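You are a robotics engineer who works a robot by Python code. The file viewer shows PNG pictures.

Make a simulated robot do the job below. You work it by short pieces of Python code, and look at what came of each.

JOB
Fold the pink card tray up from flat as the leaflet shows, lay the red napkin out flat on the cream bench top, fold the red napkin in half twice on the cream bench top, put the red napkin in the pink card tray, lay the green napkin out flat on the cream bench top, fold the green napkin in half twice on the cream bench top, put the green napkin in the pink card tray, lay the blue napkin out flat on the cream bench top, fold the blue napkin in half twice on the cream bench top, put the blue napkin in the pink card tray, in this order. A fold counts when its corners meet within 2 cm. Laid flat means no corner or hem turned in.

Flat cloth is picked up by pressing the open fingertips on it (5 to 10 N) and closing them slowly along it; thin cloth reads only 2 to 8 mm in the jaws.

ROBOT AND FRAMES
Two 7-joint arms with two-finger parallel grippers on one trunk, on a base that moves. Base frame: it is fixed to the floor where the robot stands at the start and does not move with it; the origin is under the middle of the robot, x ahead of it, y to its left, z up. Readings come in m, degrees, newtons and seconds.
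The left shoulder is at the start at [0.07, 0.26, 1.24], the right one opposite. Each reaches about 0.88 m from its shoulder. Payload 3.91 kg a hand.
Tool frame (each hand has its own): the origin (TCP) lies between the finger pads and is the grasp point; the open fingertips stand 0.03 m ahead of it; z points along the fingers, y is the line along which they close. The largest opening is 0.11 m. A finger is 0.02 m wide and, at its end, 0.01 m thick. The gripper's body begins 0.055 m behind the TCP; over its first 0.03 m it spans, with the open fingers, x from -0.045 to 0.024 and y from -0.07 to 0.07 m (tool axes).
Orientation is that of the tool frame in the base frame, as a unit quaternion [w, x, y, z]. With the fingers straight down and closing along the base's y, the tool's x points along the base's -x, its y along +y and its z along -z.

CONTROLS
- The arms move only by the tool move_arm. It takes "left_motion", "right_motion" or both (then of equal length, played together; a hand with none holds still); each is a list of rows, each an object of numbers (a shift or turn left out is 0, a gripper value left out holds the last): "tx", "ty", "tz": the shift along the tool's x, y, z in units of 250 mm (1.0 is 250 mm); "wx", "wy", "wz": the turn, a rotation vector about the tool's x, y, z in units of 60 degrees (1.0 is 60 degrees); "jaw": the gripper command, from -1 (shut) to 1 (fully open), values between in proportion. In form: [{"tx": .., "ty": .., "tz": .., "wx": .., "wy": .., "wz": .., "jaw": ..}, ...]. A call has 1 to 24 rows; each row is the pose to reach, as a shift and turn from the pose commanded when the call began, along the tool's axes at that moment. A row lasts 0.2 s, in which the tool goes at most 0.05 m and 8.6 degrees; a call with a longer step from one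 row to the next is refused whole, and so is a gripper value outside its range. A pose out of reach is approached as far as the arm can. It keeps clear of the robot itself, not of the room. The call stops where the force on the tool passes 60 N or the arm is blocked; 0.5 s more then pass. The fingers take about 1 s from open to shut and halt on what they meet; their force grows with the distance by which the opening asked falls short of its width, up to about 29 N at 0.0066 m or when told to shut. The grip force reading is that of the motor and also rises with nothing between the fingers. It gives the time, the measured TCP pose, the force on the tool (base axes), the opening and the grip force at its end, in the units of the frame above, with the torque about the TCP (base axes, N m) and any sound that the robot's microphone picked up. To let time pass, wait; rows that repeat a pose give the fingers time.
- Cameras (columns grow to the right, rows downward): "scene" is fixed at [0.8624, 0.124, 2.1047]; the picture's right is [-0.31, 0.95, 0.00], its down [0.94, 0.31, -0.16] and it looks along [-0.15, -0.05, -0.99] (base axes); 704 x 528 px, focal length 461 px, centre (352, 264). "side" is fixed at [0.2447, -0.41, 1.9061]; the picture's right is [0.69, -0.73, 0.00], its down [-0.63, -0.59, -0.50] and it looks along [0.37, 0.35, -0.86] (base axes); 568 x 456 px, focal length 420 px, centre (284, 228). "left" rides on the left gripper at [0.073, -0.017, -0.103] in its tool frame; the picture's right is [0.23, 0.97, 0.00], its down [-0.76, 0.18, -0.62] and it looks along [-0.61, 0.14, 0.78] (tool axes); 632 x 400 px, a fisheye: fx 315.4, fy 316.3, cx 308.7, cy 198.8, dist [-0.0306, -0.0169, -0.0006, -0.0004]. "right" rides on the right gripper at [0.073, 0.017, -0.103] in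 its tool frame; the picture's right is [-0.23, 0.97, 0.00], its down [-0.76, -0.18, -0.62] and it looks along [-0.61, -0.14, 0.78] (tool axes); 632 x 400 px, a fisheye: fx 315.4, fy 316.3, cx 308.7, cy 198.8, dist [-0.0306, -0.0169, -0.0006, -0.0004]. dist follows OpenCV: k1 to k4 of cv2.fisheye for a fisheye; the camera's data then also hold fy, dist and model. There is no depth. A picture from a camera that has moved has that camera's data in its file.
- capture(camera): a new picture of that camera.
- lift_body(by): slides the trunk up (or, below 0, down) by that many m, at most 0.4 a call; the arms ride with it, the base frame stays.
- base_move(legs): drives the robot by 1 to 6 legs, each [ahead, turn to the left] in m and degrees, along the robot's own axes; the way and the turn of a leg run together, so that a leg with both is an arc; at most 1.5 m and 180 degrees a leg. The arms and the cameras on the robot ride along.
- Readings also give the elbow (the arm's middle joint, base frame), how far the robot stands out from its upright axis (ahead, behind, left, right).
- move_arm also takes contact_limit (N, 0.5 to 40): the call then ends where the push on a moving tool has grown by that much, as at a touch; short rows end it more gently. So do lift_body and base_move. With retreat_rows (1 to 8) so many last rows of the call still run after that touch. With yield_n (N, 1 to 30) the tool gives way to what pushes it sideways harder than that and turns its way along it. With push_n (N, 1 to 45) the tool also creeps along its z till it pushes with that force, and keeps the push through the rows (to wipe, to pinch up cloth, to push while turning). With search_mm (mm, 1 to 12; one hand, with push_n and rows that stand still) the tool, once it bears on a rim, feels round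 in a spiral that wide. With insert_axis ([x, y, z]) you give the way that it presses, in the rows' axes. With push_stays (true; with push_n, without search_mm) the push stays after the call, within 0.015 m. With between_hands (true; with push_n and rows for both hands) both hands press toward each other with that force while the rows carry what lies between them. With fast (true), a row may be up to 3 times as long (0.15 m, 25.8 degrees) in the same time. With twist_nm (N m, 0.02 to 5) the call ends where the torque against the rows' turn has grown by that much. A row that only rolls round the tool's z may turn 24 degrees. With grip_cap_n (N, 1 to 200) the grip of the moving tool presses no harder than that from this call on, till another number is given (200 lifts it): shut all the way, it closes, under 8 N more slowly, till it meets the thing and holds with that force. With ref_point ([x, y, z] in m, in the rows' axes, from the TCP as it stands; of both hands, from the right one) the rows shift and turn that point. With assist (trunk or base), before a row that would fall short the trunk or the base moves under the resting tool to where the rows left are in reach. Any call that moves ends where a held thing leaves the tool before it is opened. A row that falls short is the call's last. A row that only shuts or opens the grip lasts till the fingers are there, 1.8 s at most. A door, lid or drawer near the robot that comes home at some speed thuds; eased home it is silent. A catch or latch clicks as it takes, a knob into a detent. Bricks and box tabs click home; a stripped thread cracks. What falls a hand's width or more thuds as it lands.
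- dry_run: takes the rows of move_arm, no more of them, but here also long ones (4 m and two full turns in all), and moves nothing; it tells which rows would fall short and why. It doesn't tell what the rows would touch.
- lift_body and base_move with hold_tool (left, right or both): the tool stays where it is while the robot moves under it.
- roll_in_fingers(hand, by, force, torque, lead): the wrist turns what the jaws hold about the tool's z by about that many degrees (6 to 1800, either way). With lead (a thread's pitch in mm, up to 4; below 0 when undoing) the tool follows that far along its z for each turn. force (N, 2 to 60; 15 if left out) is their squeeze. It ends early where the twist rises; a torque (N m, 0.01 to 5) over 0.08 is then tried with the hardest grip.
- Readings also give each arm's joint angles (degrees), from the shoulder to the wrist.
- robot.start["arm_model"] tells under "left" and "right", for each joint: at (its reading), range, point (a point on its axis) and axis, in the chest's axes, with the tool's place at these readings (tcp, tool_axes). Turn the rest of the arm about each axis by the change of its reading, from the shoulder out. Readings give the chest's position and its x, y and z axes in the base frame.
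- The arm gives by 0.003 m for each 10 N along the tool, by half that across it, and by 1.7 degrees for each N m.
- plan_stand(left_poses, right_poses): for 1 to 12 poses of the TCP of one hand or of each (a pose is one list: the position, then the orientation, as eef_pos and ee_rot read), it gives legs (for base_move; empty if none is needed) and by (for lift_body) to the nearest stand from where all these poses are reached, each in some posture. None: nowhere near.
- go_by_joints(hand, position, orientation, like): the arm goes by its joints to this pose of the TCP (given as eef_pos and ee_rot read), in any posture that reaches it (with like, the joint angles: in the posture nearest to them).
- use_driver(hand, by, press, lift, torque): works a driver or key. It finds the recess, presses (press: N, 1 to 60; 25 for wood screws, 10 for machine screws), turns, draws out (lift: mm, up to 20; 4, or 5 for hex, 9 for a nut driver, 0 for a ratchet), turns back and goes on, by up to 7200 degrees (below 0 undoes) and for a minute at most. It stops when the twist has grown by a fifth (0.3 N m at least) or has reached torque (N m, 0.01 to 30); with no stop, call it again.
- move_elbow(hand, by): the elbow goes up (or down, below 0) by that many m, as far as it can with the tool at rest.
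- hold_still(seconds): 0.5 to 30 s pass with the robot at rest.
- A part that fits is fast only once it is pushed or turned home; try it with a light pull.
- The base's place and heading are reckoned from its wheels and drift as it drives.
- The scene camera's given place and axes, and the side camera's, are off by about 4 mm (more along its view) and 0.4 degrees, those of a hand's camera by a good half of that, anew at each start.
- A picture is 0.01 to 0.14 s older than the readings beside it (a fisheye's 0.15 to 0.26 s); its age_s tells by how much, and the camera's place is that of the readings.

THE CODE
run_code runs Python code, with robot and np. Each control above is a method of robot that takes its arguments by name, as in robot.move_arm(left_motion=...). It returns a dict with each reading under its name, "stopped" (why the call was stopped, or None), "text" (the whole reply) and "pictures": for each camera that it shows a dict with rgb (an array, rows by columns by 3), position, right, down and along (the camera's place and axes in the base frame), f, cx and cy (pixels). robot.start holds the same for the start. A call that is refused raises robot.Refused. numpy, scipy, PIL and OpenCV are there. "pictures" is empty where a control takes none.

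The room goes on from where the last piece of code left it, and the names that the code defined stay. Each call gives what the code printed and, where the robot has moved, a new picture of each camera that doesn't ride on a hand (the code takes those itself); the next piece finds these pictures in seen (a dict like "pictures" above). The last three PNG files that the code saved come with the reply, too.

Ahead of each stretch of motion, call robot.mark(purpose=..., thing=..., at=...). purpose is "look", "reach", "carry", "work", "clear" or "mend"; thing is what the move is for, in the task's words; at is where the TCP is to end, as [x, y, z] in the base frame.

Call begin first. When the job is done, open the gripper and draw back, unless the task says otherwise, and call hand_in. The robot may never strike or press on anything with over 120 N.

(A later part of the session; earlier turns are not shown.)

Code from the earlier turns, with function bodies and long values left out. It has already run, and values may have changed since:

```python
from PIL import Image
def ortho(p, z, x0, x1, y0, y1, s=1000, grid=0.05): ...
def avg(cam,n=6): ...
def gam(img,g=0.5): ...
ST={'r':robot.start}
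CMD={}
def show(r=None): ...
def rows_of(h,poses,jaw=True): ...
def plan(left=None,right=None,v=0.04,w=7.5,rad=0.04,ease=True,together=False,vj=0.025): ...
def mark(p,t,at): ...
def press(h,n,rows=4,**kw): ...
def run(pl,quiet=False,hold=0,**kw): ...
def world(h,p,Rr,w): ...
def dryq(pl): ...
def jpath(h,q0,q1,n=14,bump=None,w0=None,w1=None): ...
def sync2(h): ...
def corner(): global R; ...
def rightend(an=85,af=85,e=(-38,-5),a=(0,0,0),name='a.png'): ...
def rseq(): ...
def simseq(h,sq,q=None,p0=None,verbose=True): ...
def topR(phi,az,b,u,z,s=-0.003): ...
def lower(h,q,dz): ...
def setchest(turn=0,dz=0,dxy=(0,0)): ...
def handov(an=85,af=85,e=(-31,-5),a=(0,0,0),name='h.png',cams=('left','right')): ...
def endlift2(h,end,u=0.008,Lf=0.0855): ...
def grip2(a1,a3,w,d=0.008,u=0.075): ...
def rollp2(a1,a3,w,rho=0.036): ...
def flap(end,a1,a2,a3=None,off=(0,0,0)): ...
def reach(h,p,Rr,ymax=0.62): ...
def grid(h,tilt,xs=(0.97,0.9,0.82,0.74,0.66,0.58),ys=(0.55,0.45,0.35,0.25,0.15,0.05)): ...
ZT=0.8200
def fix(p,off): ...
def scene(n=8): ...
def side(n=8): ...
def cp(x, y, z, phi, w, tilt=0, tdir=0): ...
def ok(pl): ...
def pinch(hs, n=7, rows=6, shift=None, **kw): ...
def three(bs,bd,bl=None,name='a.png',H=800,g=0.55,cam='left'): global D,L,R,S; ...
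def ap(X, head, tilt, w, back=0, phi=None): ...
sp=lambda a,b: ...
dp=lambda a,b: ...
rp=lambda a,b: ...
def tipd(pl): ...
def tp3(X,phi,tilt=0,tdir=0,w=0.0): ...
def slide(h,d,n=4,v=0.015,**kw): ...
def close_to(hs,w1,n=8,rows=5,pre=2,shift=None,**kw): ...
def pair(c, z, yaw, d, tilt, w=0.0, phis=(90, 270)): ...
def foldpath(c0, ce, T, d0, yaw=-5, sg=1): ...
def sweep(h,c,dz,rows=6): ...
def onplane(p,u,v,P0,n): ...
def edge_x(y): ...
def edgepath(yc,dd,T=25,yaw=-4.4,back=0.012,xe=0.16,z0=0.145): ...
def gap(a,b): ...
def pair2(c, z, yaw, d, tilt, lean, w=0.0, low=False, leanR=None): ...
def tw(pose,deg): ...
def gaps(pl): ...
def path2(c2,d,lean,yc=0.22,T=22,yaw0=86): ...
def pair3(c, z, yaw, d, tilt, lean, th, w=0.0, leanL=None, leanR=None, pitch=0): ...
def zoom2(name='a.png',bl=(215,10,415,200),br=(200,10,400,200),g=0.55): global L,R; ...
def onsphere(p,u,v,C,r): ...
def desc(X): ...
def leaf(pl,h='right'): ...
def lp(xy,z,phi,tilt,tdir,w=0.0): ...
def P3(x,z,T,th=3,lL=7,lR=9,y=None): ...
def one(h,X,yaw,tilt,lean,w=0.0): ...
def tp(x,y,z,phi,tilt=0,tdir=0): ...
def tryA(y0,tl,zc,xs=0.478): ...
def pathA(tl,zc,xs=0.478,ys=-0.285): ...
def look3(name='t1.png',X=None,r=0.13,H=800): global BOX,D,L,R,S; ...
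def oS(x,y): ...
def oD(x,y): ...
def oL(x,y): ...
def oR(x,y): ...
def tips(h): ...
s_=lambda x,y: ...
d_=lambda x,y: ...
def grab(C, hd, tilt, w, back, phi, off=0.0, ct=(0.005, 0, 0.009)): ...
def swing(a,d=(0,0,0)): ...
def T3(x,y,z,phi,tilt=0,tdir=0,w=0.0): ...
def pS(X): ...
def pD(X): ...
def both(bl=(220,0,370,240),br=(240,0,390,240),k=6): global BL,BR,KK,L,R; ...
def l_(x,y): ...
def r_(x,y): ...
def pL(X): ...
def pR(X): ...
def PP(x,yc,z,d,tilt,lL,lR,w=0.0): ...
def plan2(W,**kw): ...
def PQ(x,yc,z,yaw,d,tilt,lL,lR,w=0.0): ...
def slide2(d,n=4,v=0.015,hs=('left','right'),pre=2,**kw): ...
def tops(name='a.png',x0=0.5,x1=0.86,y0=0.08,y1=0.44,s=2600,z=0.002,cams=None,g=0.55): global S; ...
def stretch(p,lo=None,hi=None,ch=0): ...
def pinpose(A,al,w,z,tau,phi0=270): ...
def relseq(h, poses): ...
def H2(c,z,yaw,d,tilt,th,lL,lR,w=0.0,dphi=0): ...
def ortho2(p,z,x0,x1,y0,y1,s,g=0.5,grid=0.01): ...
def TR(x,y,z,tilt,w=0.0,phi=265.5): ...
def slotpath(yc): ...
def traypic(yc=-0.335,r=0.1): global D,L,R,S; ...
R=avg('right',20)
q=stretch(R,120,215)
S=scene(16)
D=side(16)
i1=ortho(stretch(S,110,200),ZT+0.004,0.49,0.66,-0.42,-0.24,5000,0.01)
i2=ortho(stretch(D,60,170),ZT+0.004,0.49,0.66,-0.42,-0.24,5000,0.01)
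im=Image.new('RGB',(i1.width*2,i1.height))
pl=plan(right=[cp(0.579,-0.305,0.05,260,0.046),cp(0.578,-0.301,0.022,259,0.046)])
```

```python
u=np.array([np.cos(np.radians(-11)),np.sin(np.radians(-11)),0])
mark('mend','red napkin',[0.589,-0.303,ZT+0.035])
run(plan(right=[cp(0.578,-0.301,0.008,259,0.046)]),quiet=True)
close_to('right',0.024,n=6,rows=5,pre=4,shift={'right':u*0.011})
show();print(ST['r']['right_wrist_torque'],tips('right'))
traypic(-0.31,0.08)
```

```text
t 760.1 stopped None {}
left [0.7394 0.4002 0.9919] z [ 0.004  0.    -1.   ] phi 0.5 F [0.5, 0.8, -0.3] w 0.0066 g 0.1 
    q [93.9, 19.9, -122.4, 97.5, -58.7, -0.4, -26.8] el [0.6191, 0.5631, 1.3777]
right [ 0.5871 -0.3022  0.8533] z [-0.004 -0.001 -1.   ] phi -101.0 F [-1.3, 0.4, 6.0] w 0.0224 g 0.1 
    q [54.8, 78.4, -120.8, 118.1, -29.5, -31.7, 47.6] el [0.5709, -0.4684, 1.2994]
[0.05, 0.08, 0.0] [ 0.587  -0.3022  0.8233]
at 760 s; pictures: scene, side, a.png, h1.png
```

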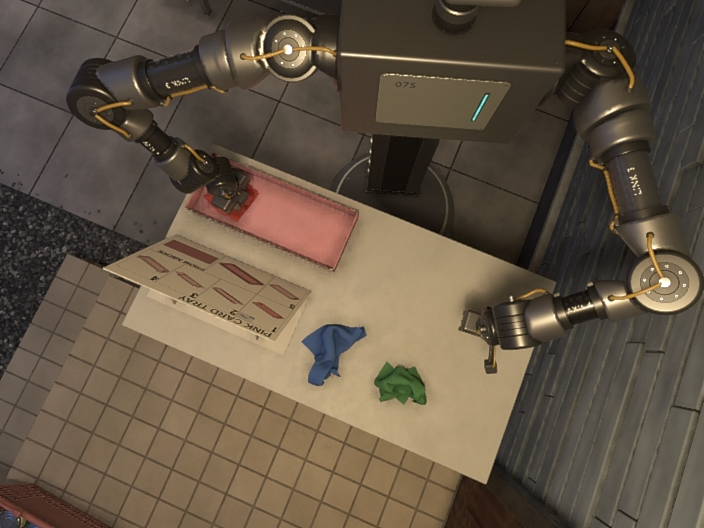

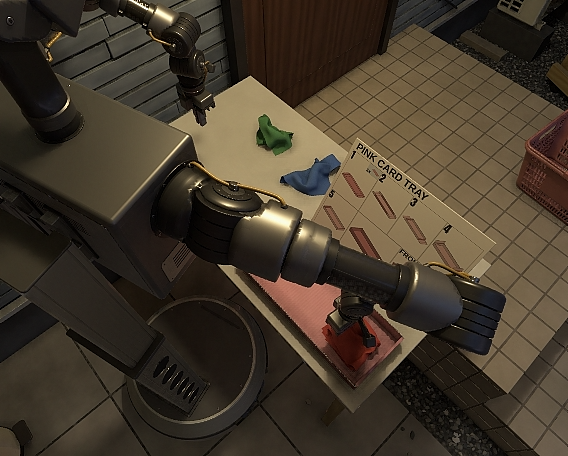

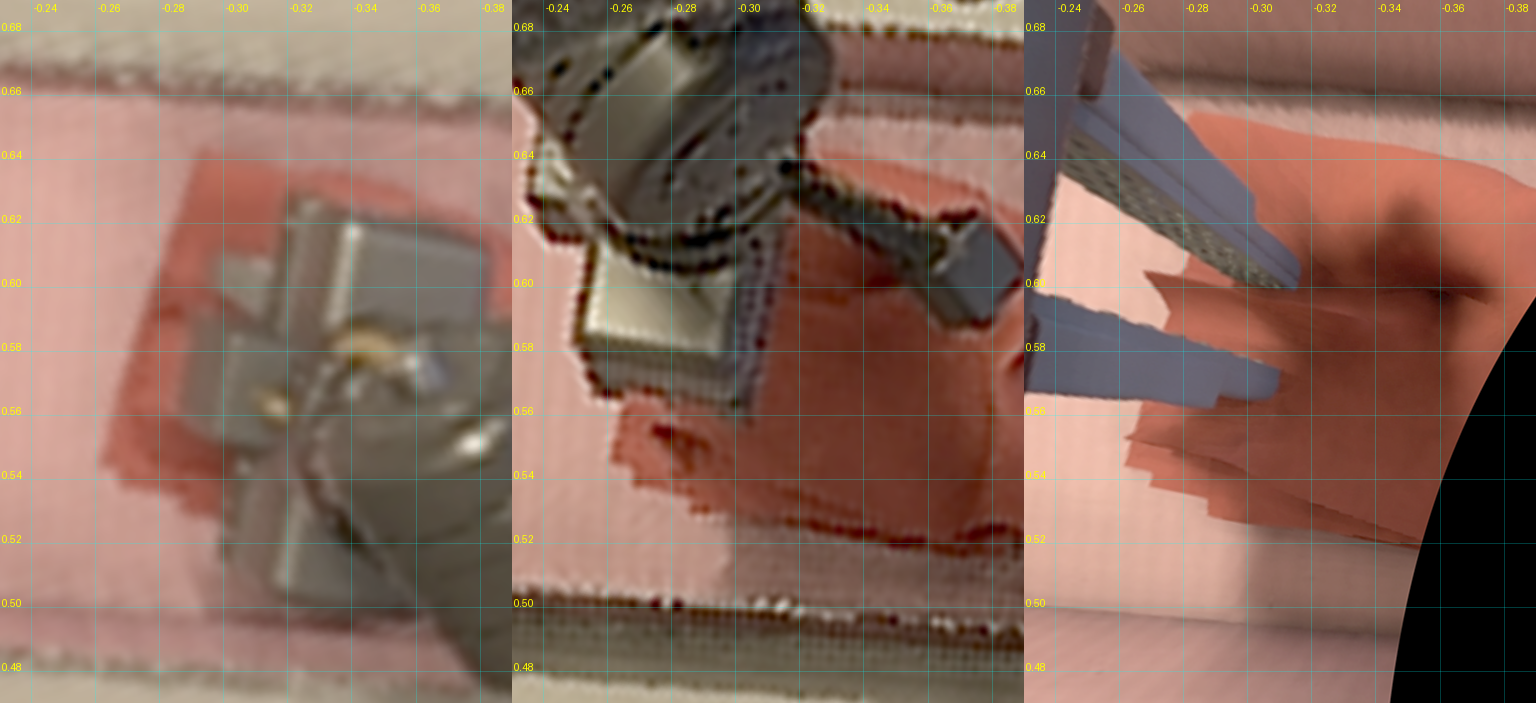

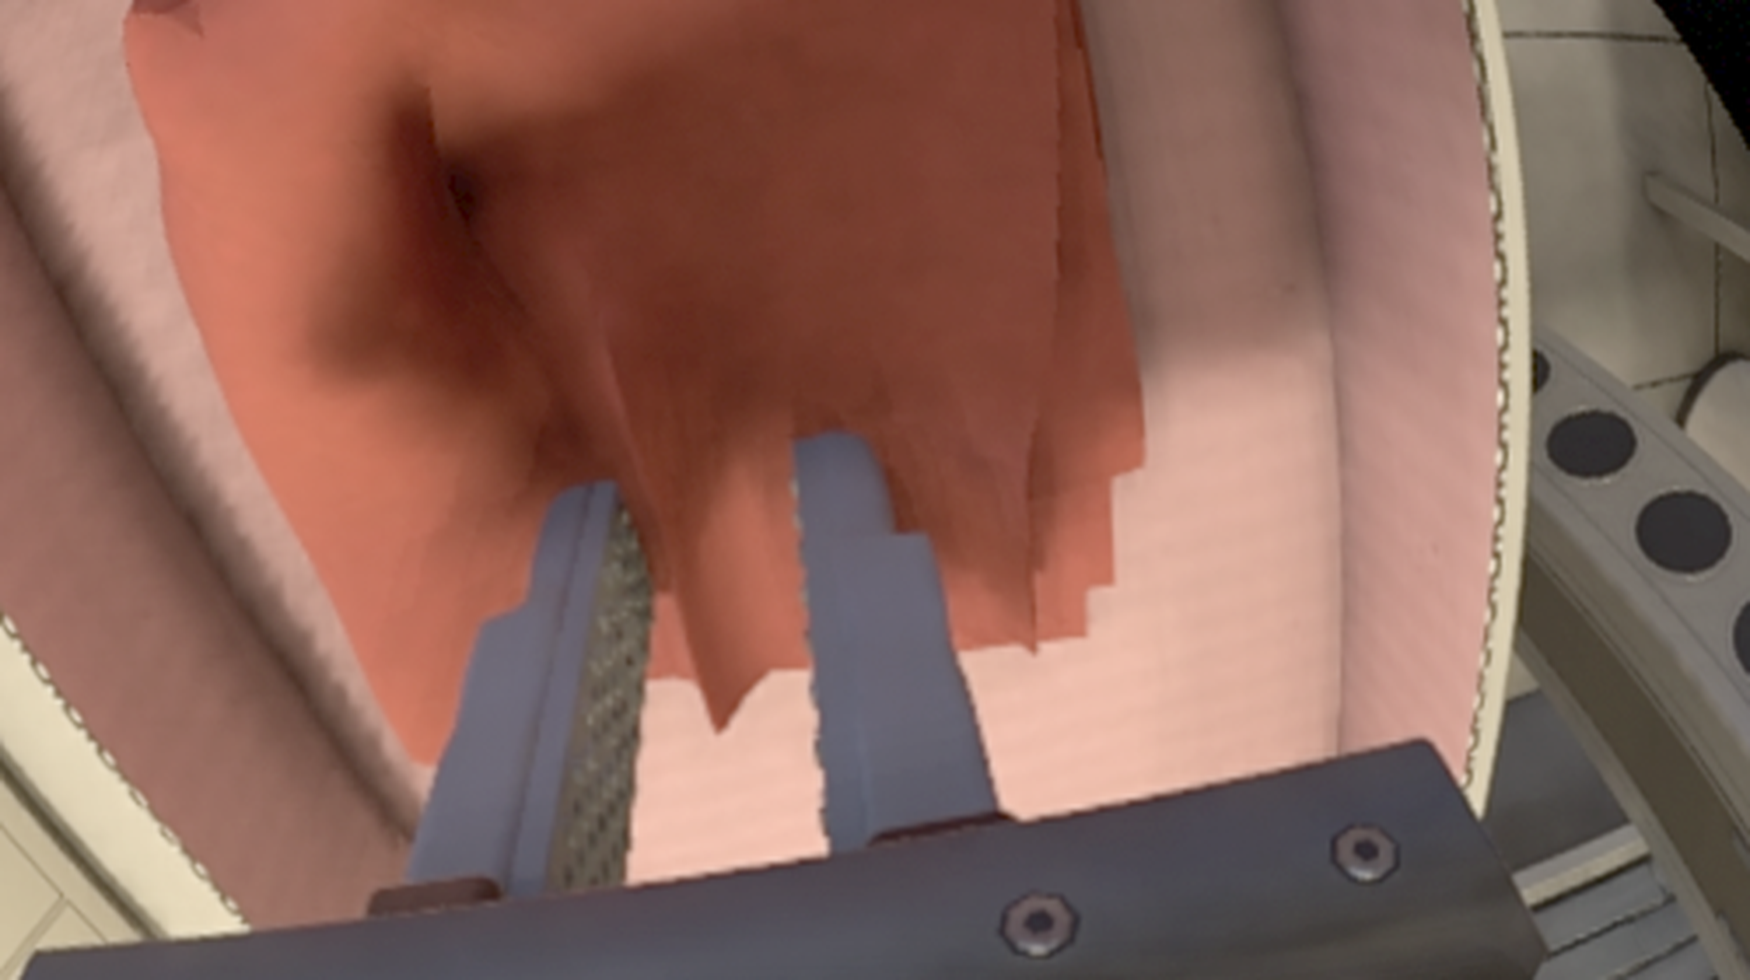

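```python
mark('mend','red napkin',[0.54,-0.288,ZT+0.05])
pl=plan(right=[cp(0.587,-0.302,0.03,259,0.024),cp(0.56,-0.294,0.045,295,0.028),cp(0.54,-0.287,0.024,325,0.032)],rad=0.015)
print(ok(pl))
run(pl)
def corners(x0=0.50,x1=0.62,y0=-0.35,y1=-0.23,z=0.003,lo=None,hi=None):
    global R,S,D
    R=avg('right',10);S=scene(8);D=side(8)
    ims=[ortho2(p,z,x0,x1,y0,y1,640/(y1-y0),0.6,0.01) for p in (S,D,R)]
    im=Image.new('RGB',(sum(i.width for i in ims),ims[0].height))
    for k,i in enumerate(ims): im.paste(i,(k*i.width,0))
    im.save('a.png');Image.fromarray(gam(R['rgb'],0.6)).crop((100,0,600,280)).resize((1750,980),Image.LANCZOS).save('h1.png')
corners()
```

```text
True
t 763.0 stopped None {}
left [0.7399 0.3997 0.9919] z [ 0.004  0.002 -1.   ] phi 0.5 F [-1.1, -0.4, 0.4] w 0.0066 g 0.2 
    q [93.9, 19.9, -122.4, 97.5, -58.7, -0.4, -26.8] el [0.6191, 0.5631, 1.3777]
right [ 0.54   -0.2875  0.877 ] z [-0.002  0.001 -1.   ] phi -34.9 F [0.7, -0.1, -0.5] w 0.0314 g 0.0 
    q [49.7, 81.3, -119.9, 127.1, -26.6, -39.8, -19.2] el [0.5521, -0.479, 1.3063]
at 763 s; pictures: scene, side, a.png, h1.png
```

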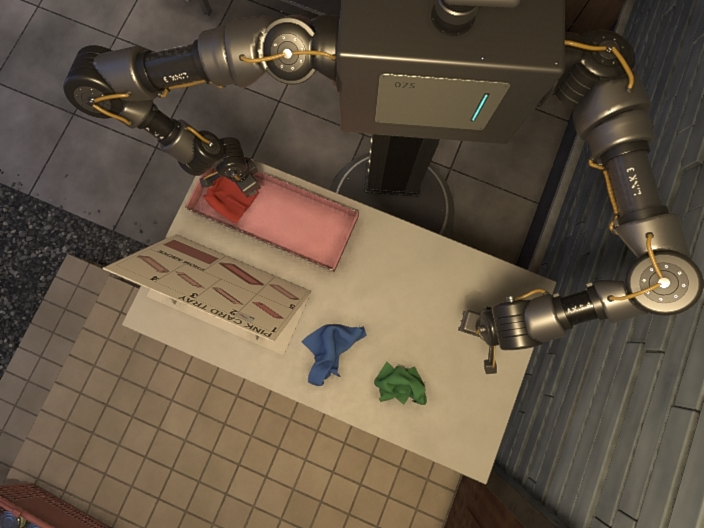

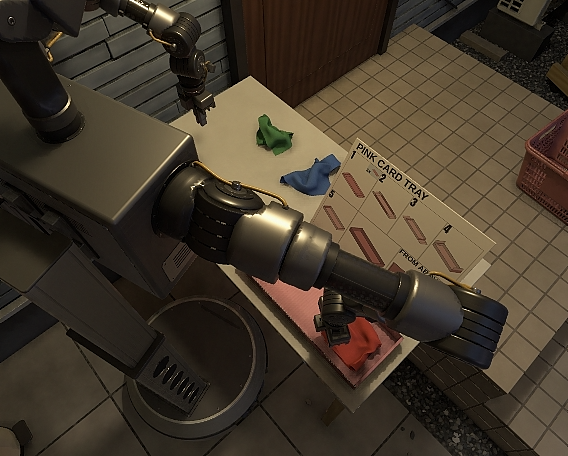

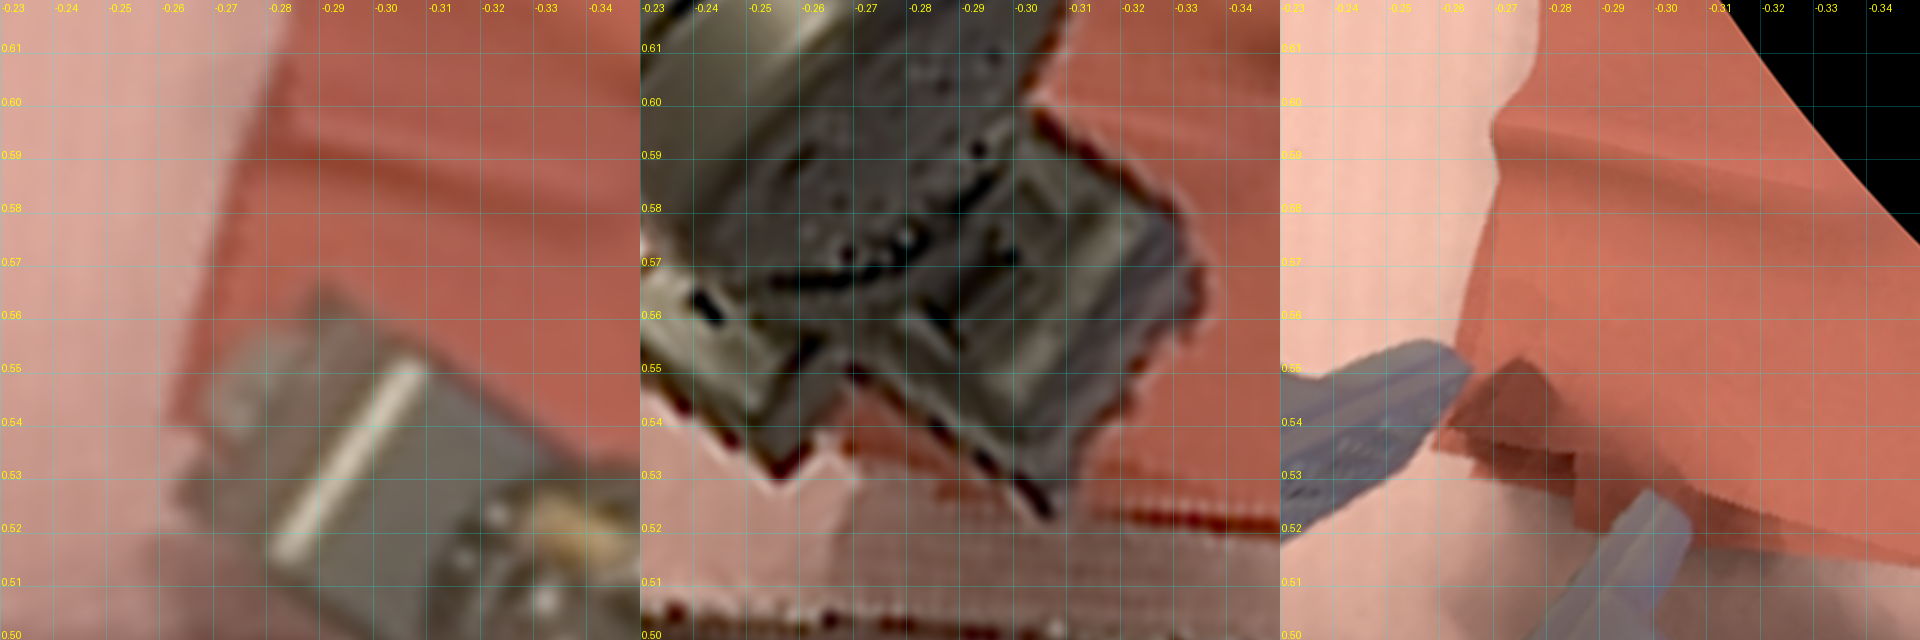

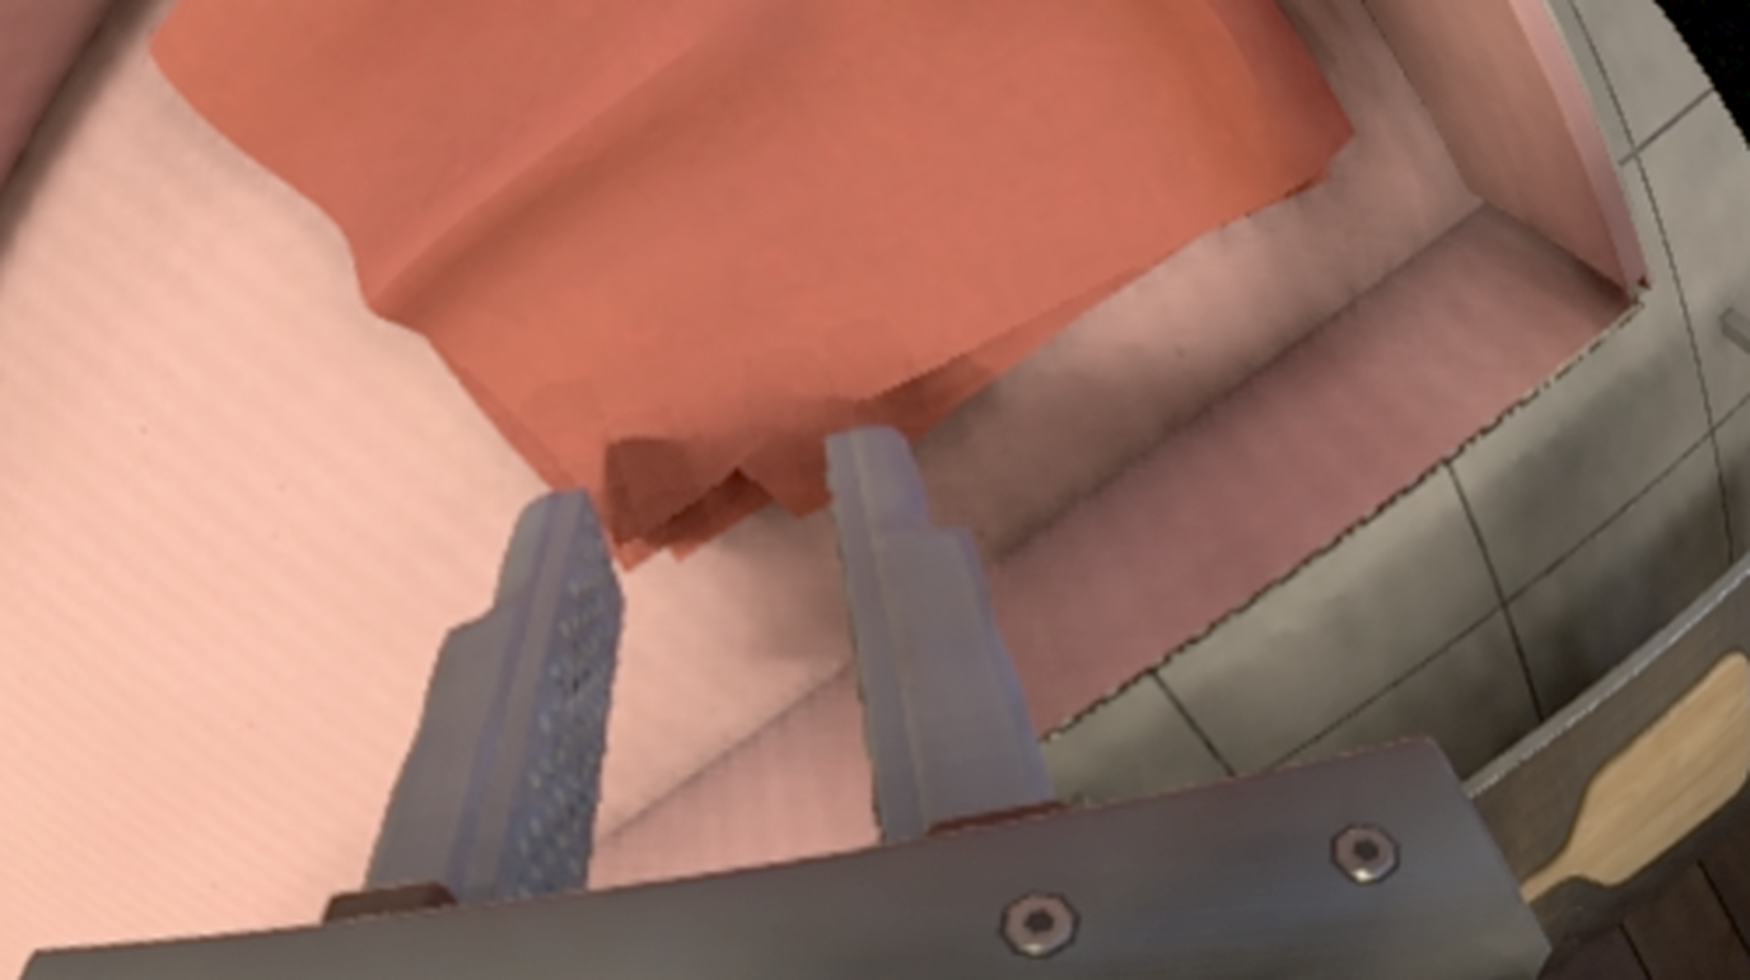

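```python
print(ST['r']['right_wrist_torque'],ST['r'].get('right_wrist_force'))
al=57;u=np.array([np.cos(np.radians(al)),np.sin(np.radians(al)),0])
c=np.array([0.5308,-0.2805])
mark('mend','red napkin',[c[0],c[1],ZT+0.033])
run(plan(right=[cp(c[0],c[1],0.007,327,0.027,2.2,al)]),quiet=True,hold=2)
print('air',ST['r']['right_wrist_torque'])
press('right',6,5)
show();T=np.array(ST['r']['right_wrist_torque']);print(T,'toward N',np.cross([0,0,1],T)@u*-1,tips('right'))
corners()
```

```text
[-0.02, 0.01, -0.01] None
air [0.0, -0.01, -0.02]
  >> stops so far: 2, the hardest at 84 N
t 766.6 stopped None {}
left [0.7399 0.4005 0.9915] z [ 0.004  0.    -1.   ] phi 0.5 F [0.1, 0.9, 0.4] w 0.0066 g 0.1 
    q [94.1, 20.0, -122.3, 97.6, -58.8, -0.3, -26.7] el [0.6198, 0.5613, 1.3772]
right [ 0.5331 -0.2825  0.8547] z [ 0.027  0.027 -0.999] phi -33.0 F [-0.1, 1.1, 7.6] w 0.0268 g 0.0 
    q [49.3, 78.7, -127.4, 124.7, -13.6, -40.4, -27.5] el [0.5586, -0.4707, 1.2929]
[-0.13 -0.03  0.01] toward N 0.09268800278245432 [ 0.5339 -0.2817  0.8247]
at 767 s; pictures: scene, side, a.png, h1.png
```

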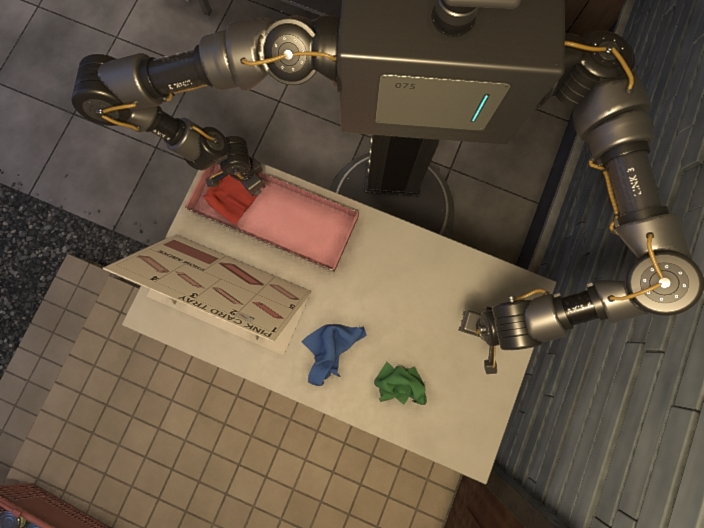

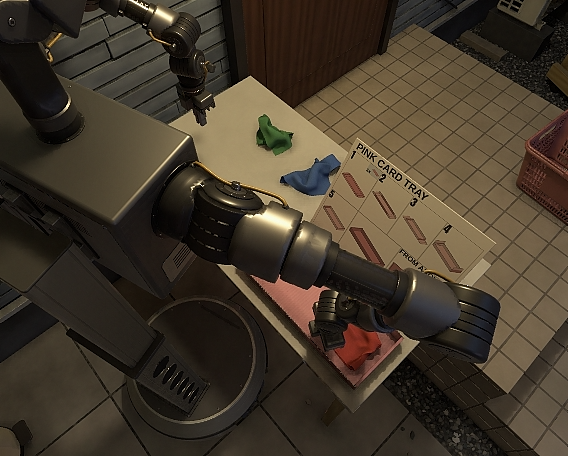

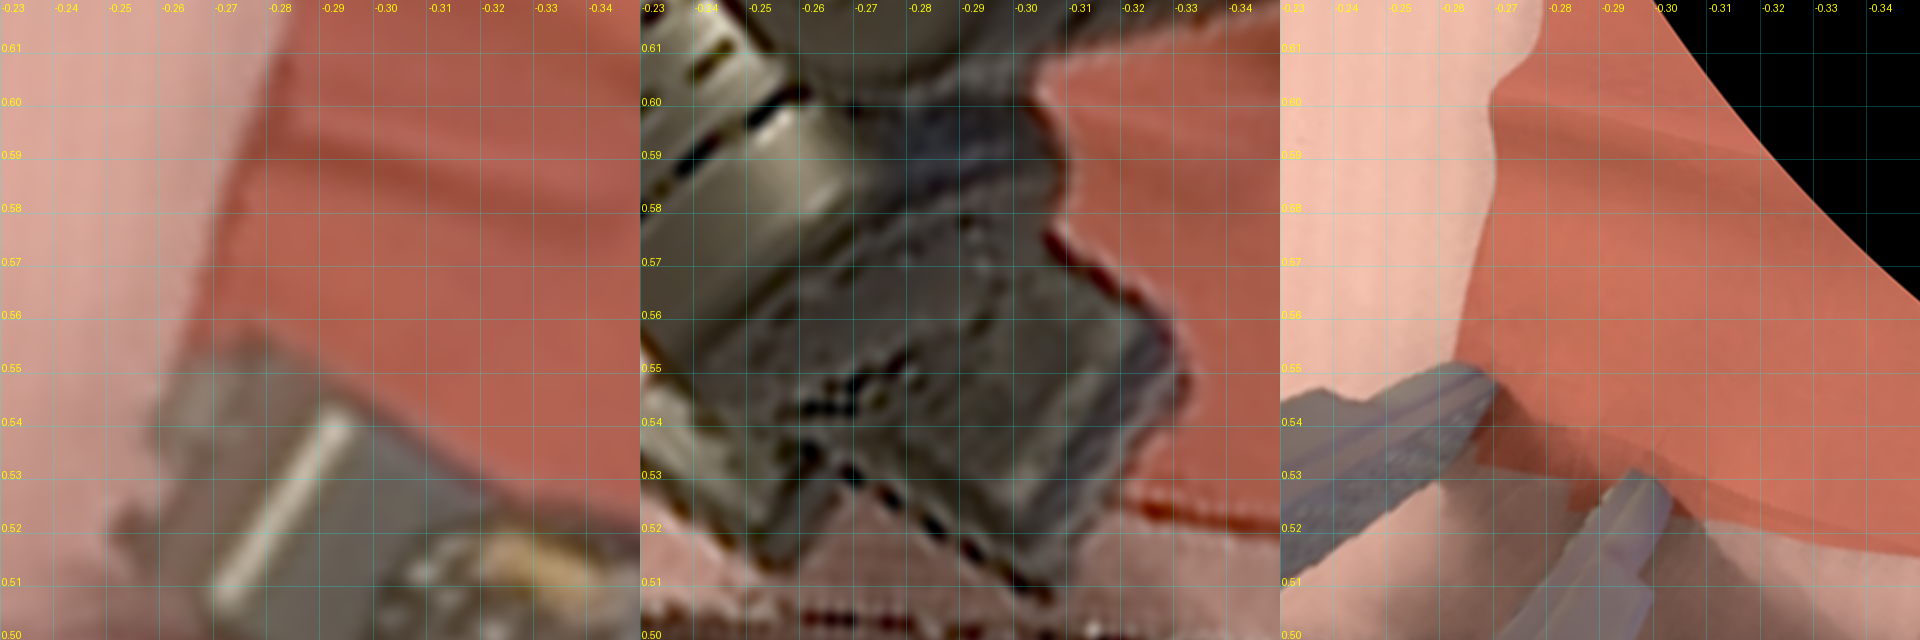

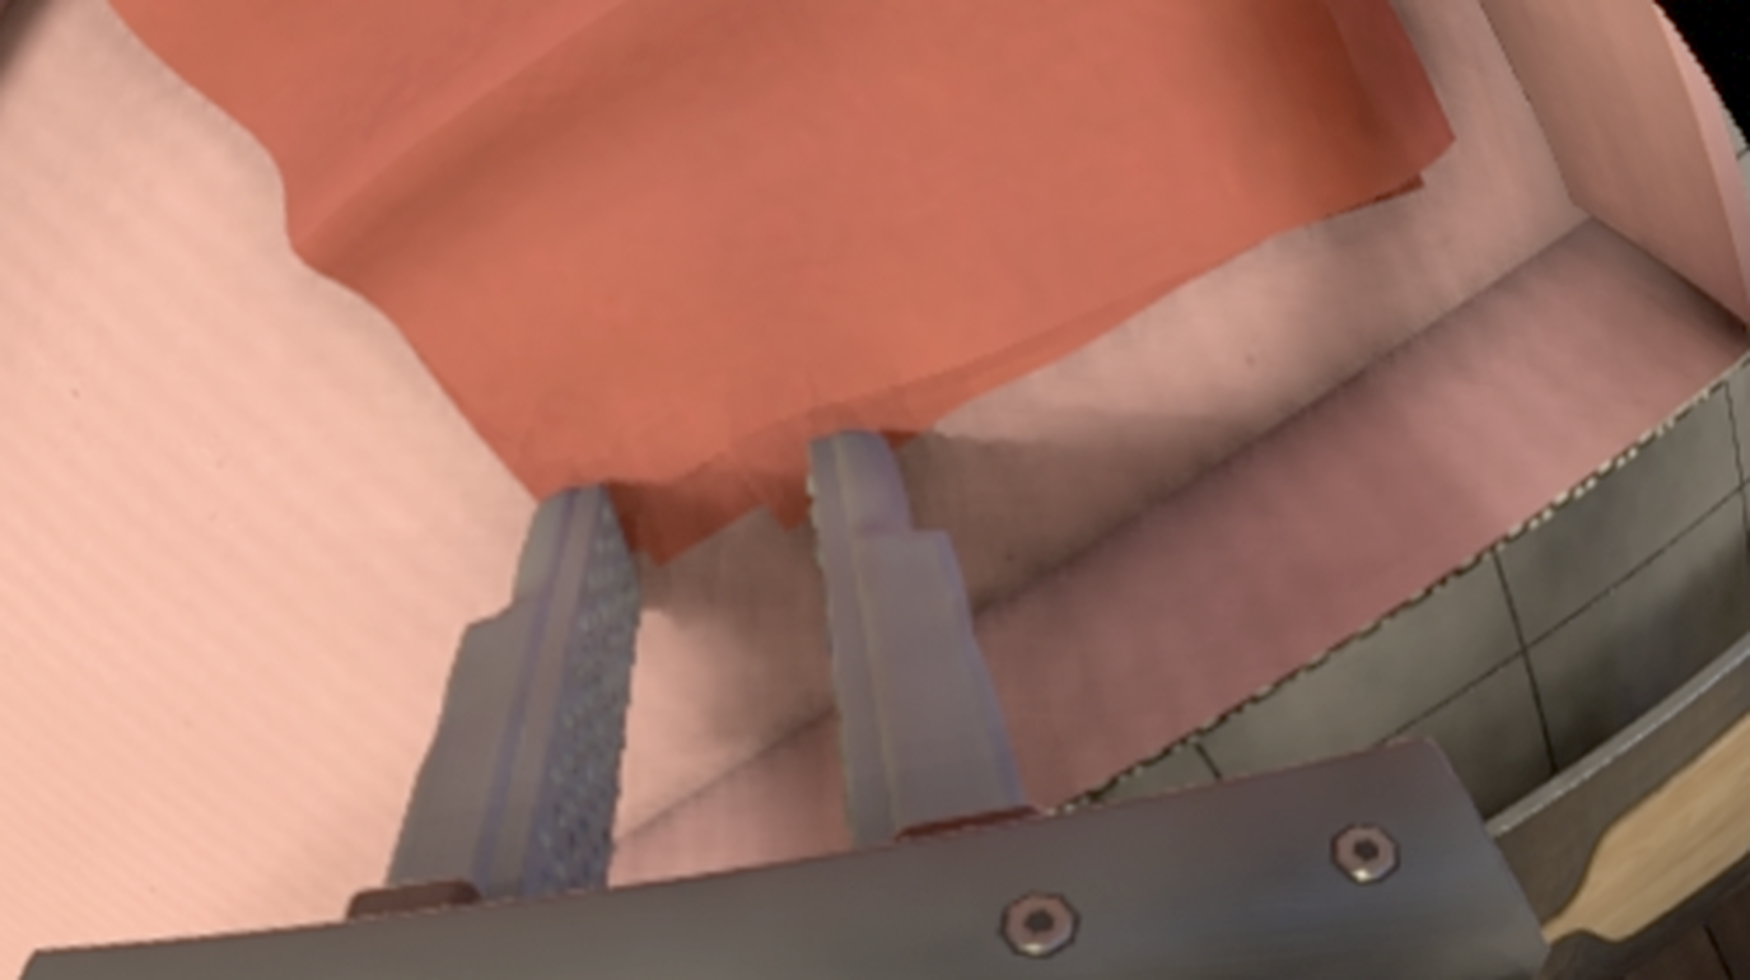

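```python
A=c+u[:2]*0.021
poses=[pinpose(A,237,0.027,0.002,-2.2,90)]+[pinpose(A,237,0.027,0.002,-1.5,90)]*2+[pinpose(A,237,0.027-0.019*k/5,0.002,-1.5+0.5*k/5,90) for k in range(1,6)]
seq=relseq('right',poses)
mark('mend','red napkin',[float(x) for x in seq[-1][0]])
r=robot.move_arm(right_motion=rows_of('right',seq),push_n=6);ST['r']=r;CMD['right'][2]=0.008;sync2('right')
show();print(r['right_wrist_torque'],tips('right'))
corners()
```

```text
t 769.6 stopped None {}
left [0.7399 0.4006 0.9915] z [ 0.004  0.    -1.   ] phi 0.5 F [1.1, 1.0, -0.6] w 0.0066 g 0.1 
    q [94.1, 20.0, -122.3, 97.6, -58.8, -0.3, -26.7] el [0.6198, 0.5613, 1.3772]
right [ 0.5364 -0.2722  0.8546] z [ 0.015  0.008 -1.   ] phi -32.9 F [-0.9, 0.0, 6.8] w 0.0078 g 0.1 
    q [50.6, 76.7, -126.7, 125.3, -18.3, -42.2, -22.9] el [0.568, -0.4632, 1.2833]
[-0.1, -0.06, 0.0] [ 0.5368 -0.272   0.8246]
at 770 s; pictures: scene, side, a.png, h1.png
```

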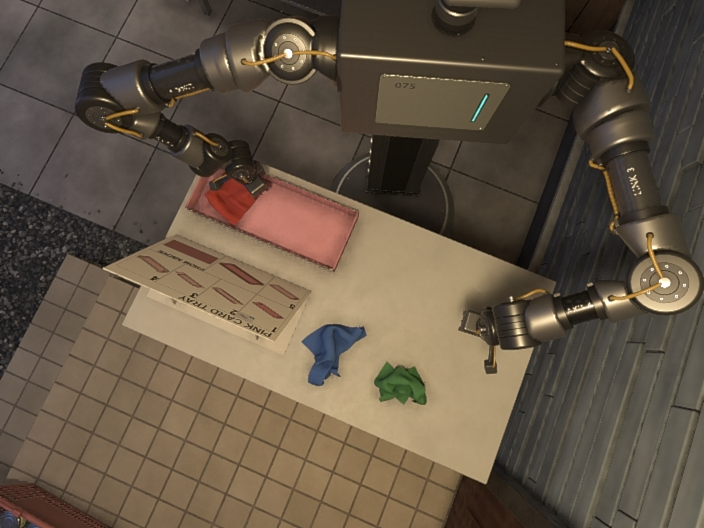

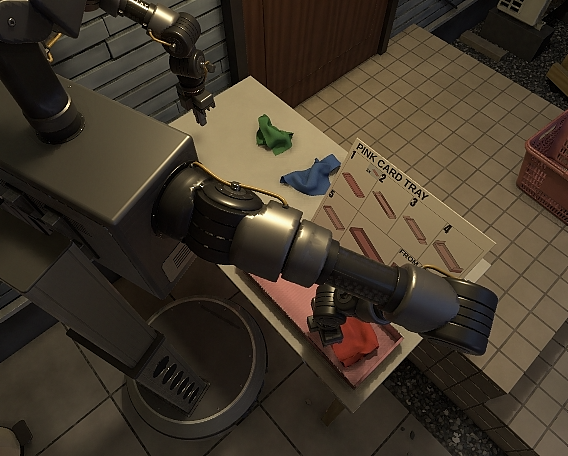

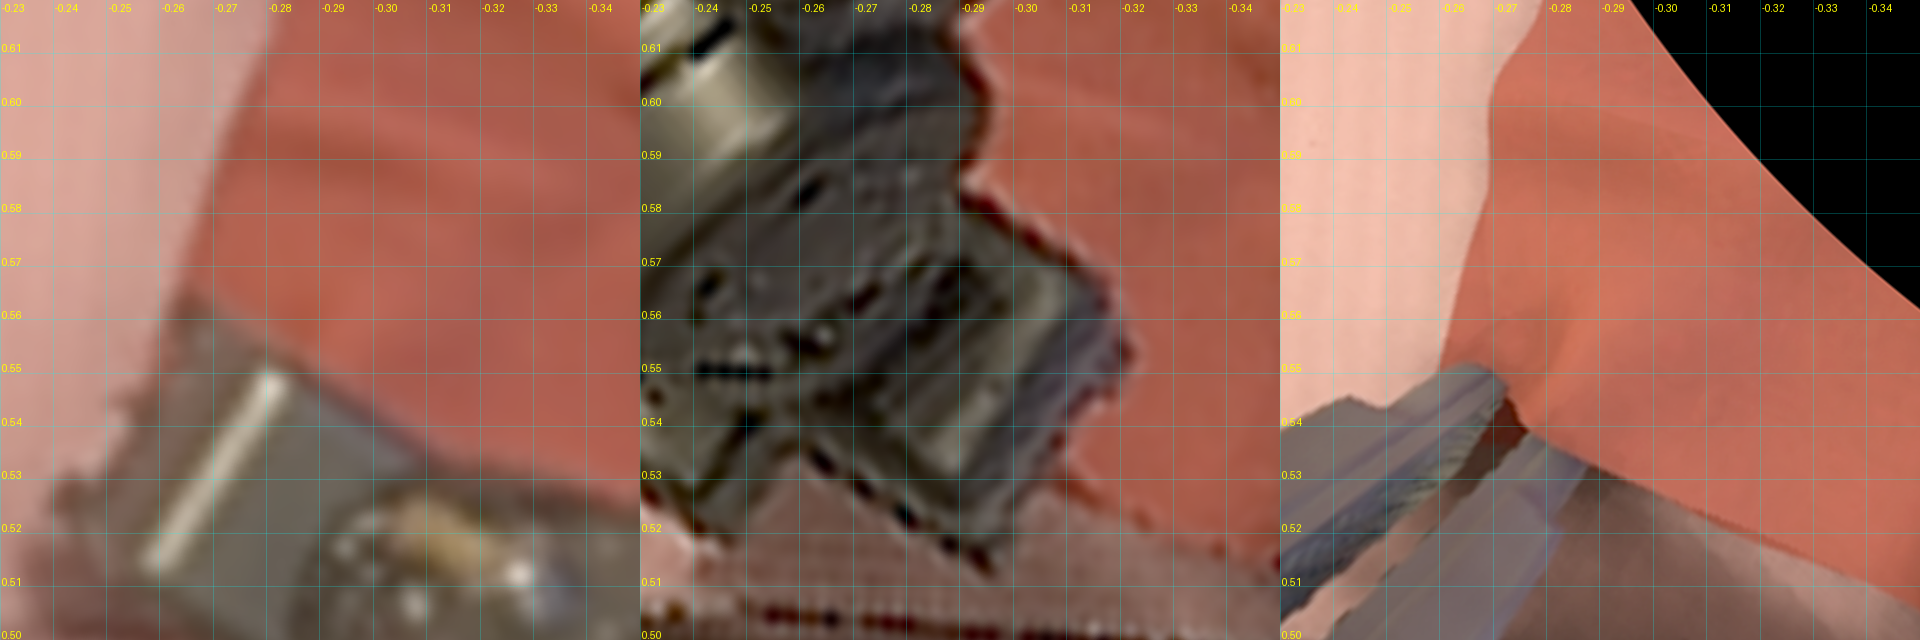

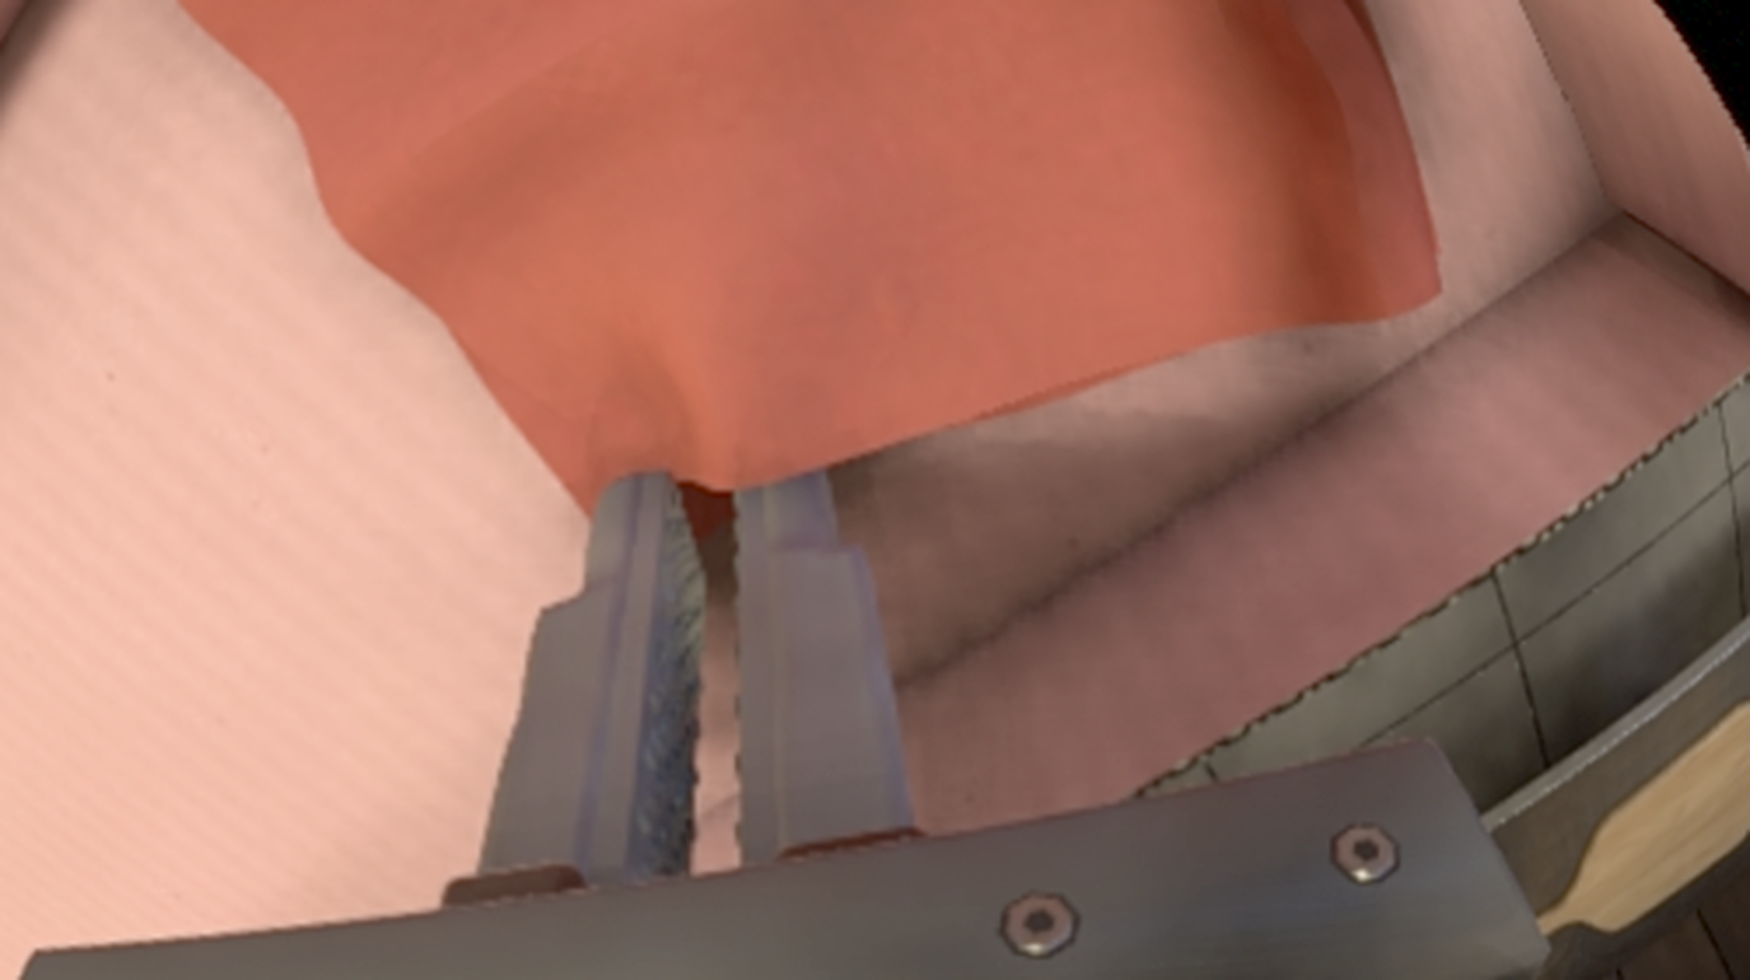

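```python
mark('mend','red napkin',[0.565,-0.305,ZT+0.07])
pl=plan(right=[cp(0.535,-0.272,0.028,327,0.008),cp(0.565,-0.305,0.045,350,0.04)],rad=0.012)
print(ok(pl))
run(pl)
corners(0.50,0.66,-0.41,-0.23)
```

```text
True
t 771.6 stopped None {}
left [0.7399 0.4001 0.9903] z [ 0.004  0.002 -1.   ] phi 0.5 F [-0.5, 0.2, -1.0] w 0.0066 g 0.0 
    q [94.1, 20.0, -122.3, 97.7, -58.8, -0.3, -26.7] el [0.6198, 0.5613, 1.3772]
right [ 0.5658 -0.3073  0.8952] z [-0.    -0.002 -1.   ] phi -9.9 F [-0.2, -0.4, 0.5] w 0.0402 g 0.1 
    q [58.9, 85.3, -121.7, 126.6, -33.8, -34.3, -43.2] el [0.538, -0.4882, 1.3252]
at 772 s; pictures: scene, side, a.png, h1.png
```

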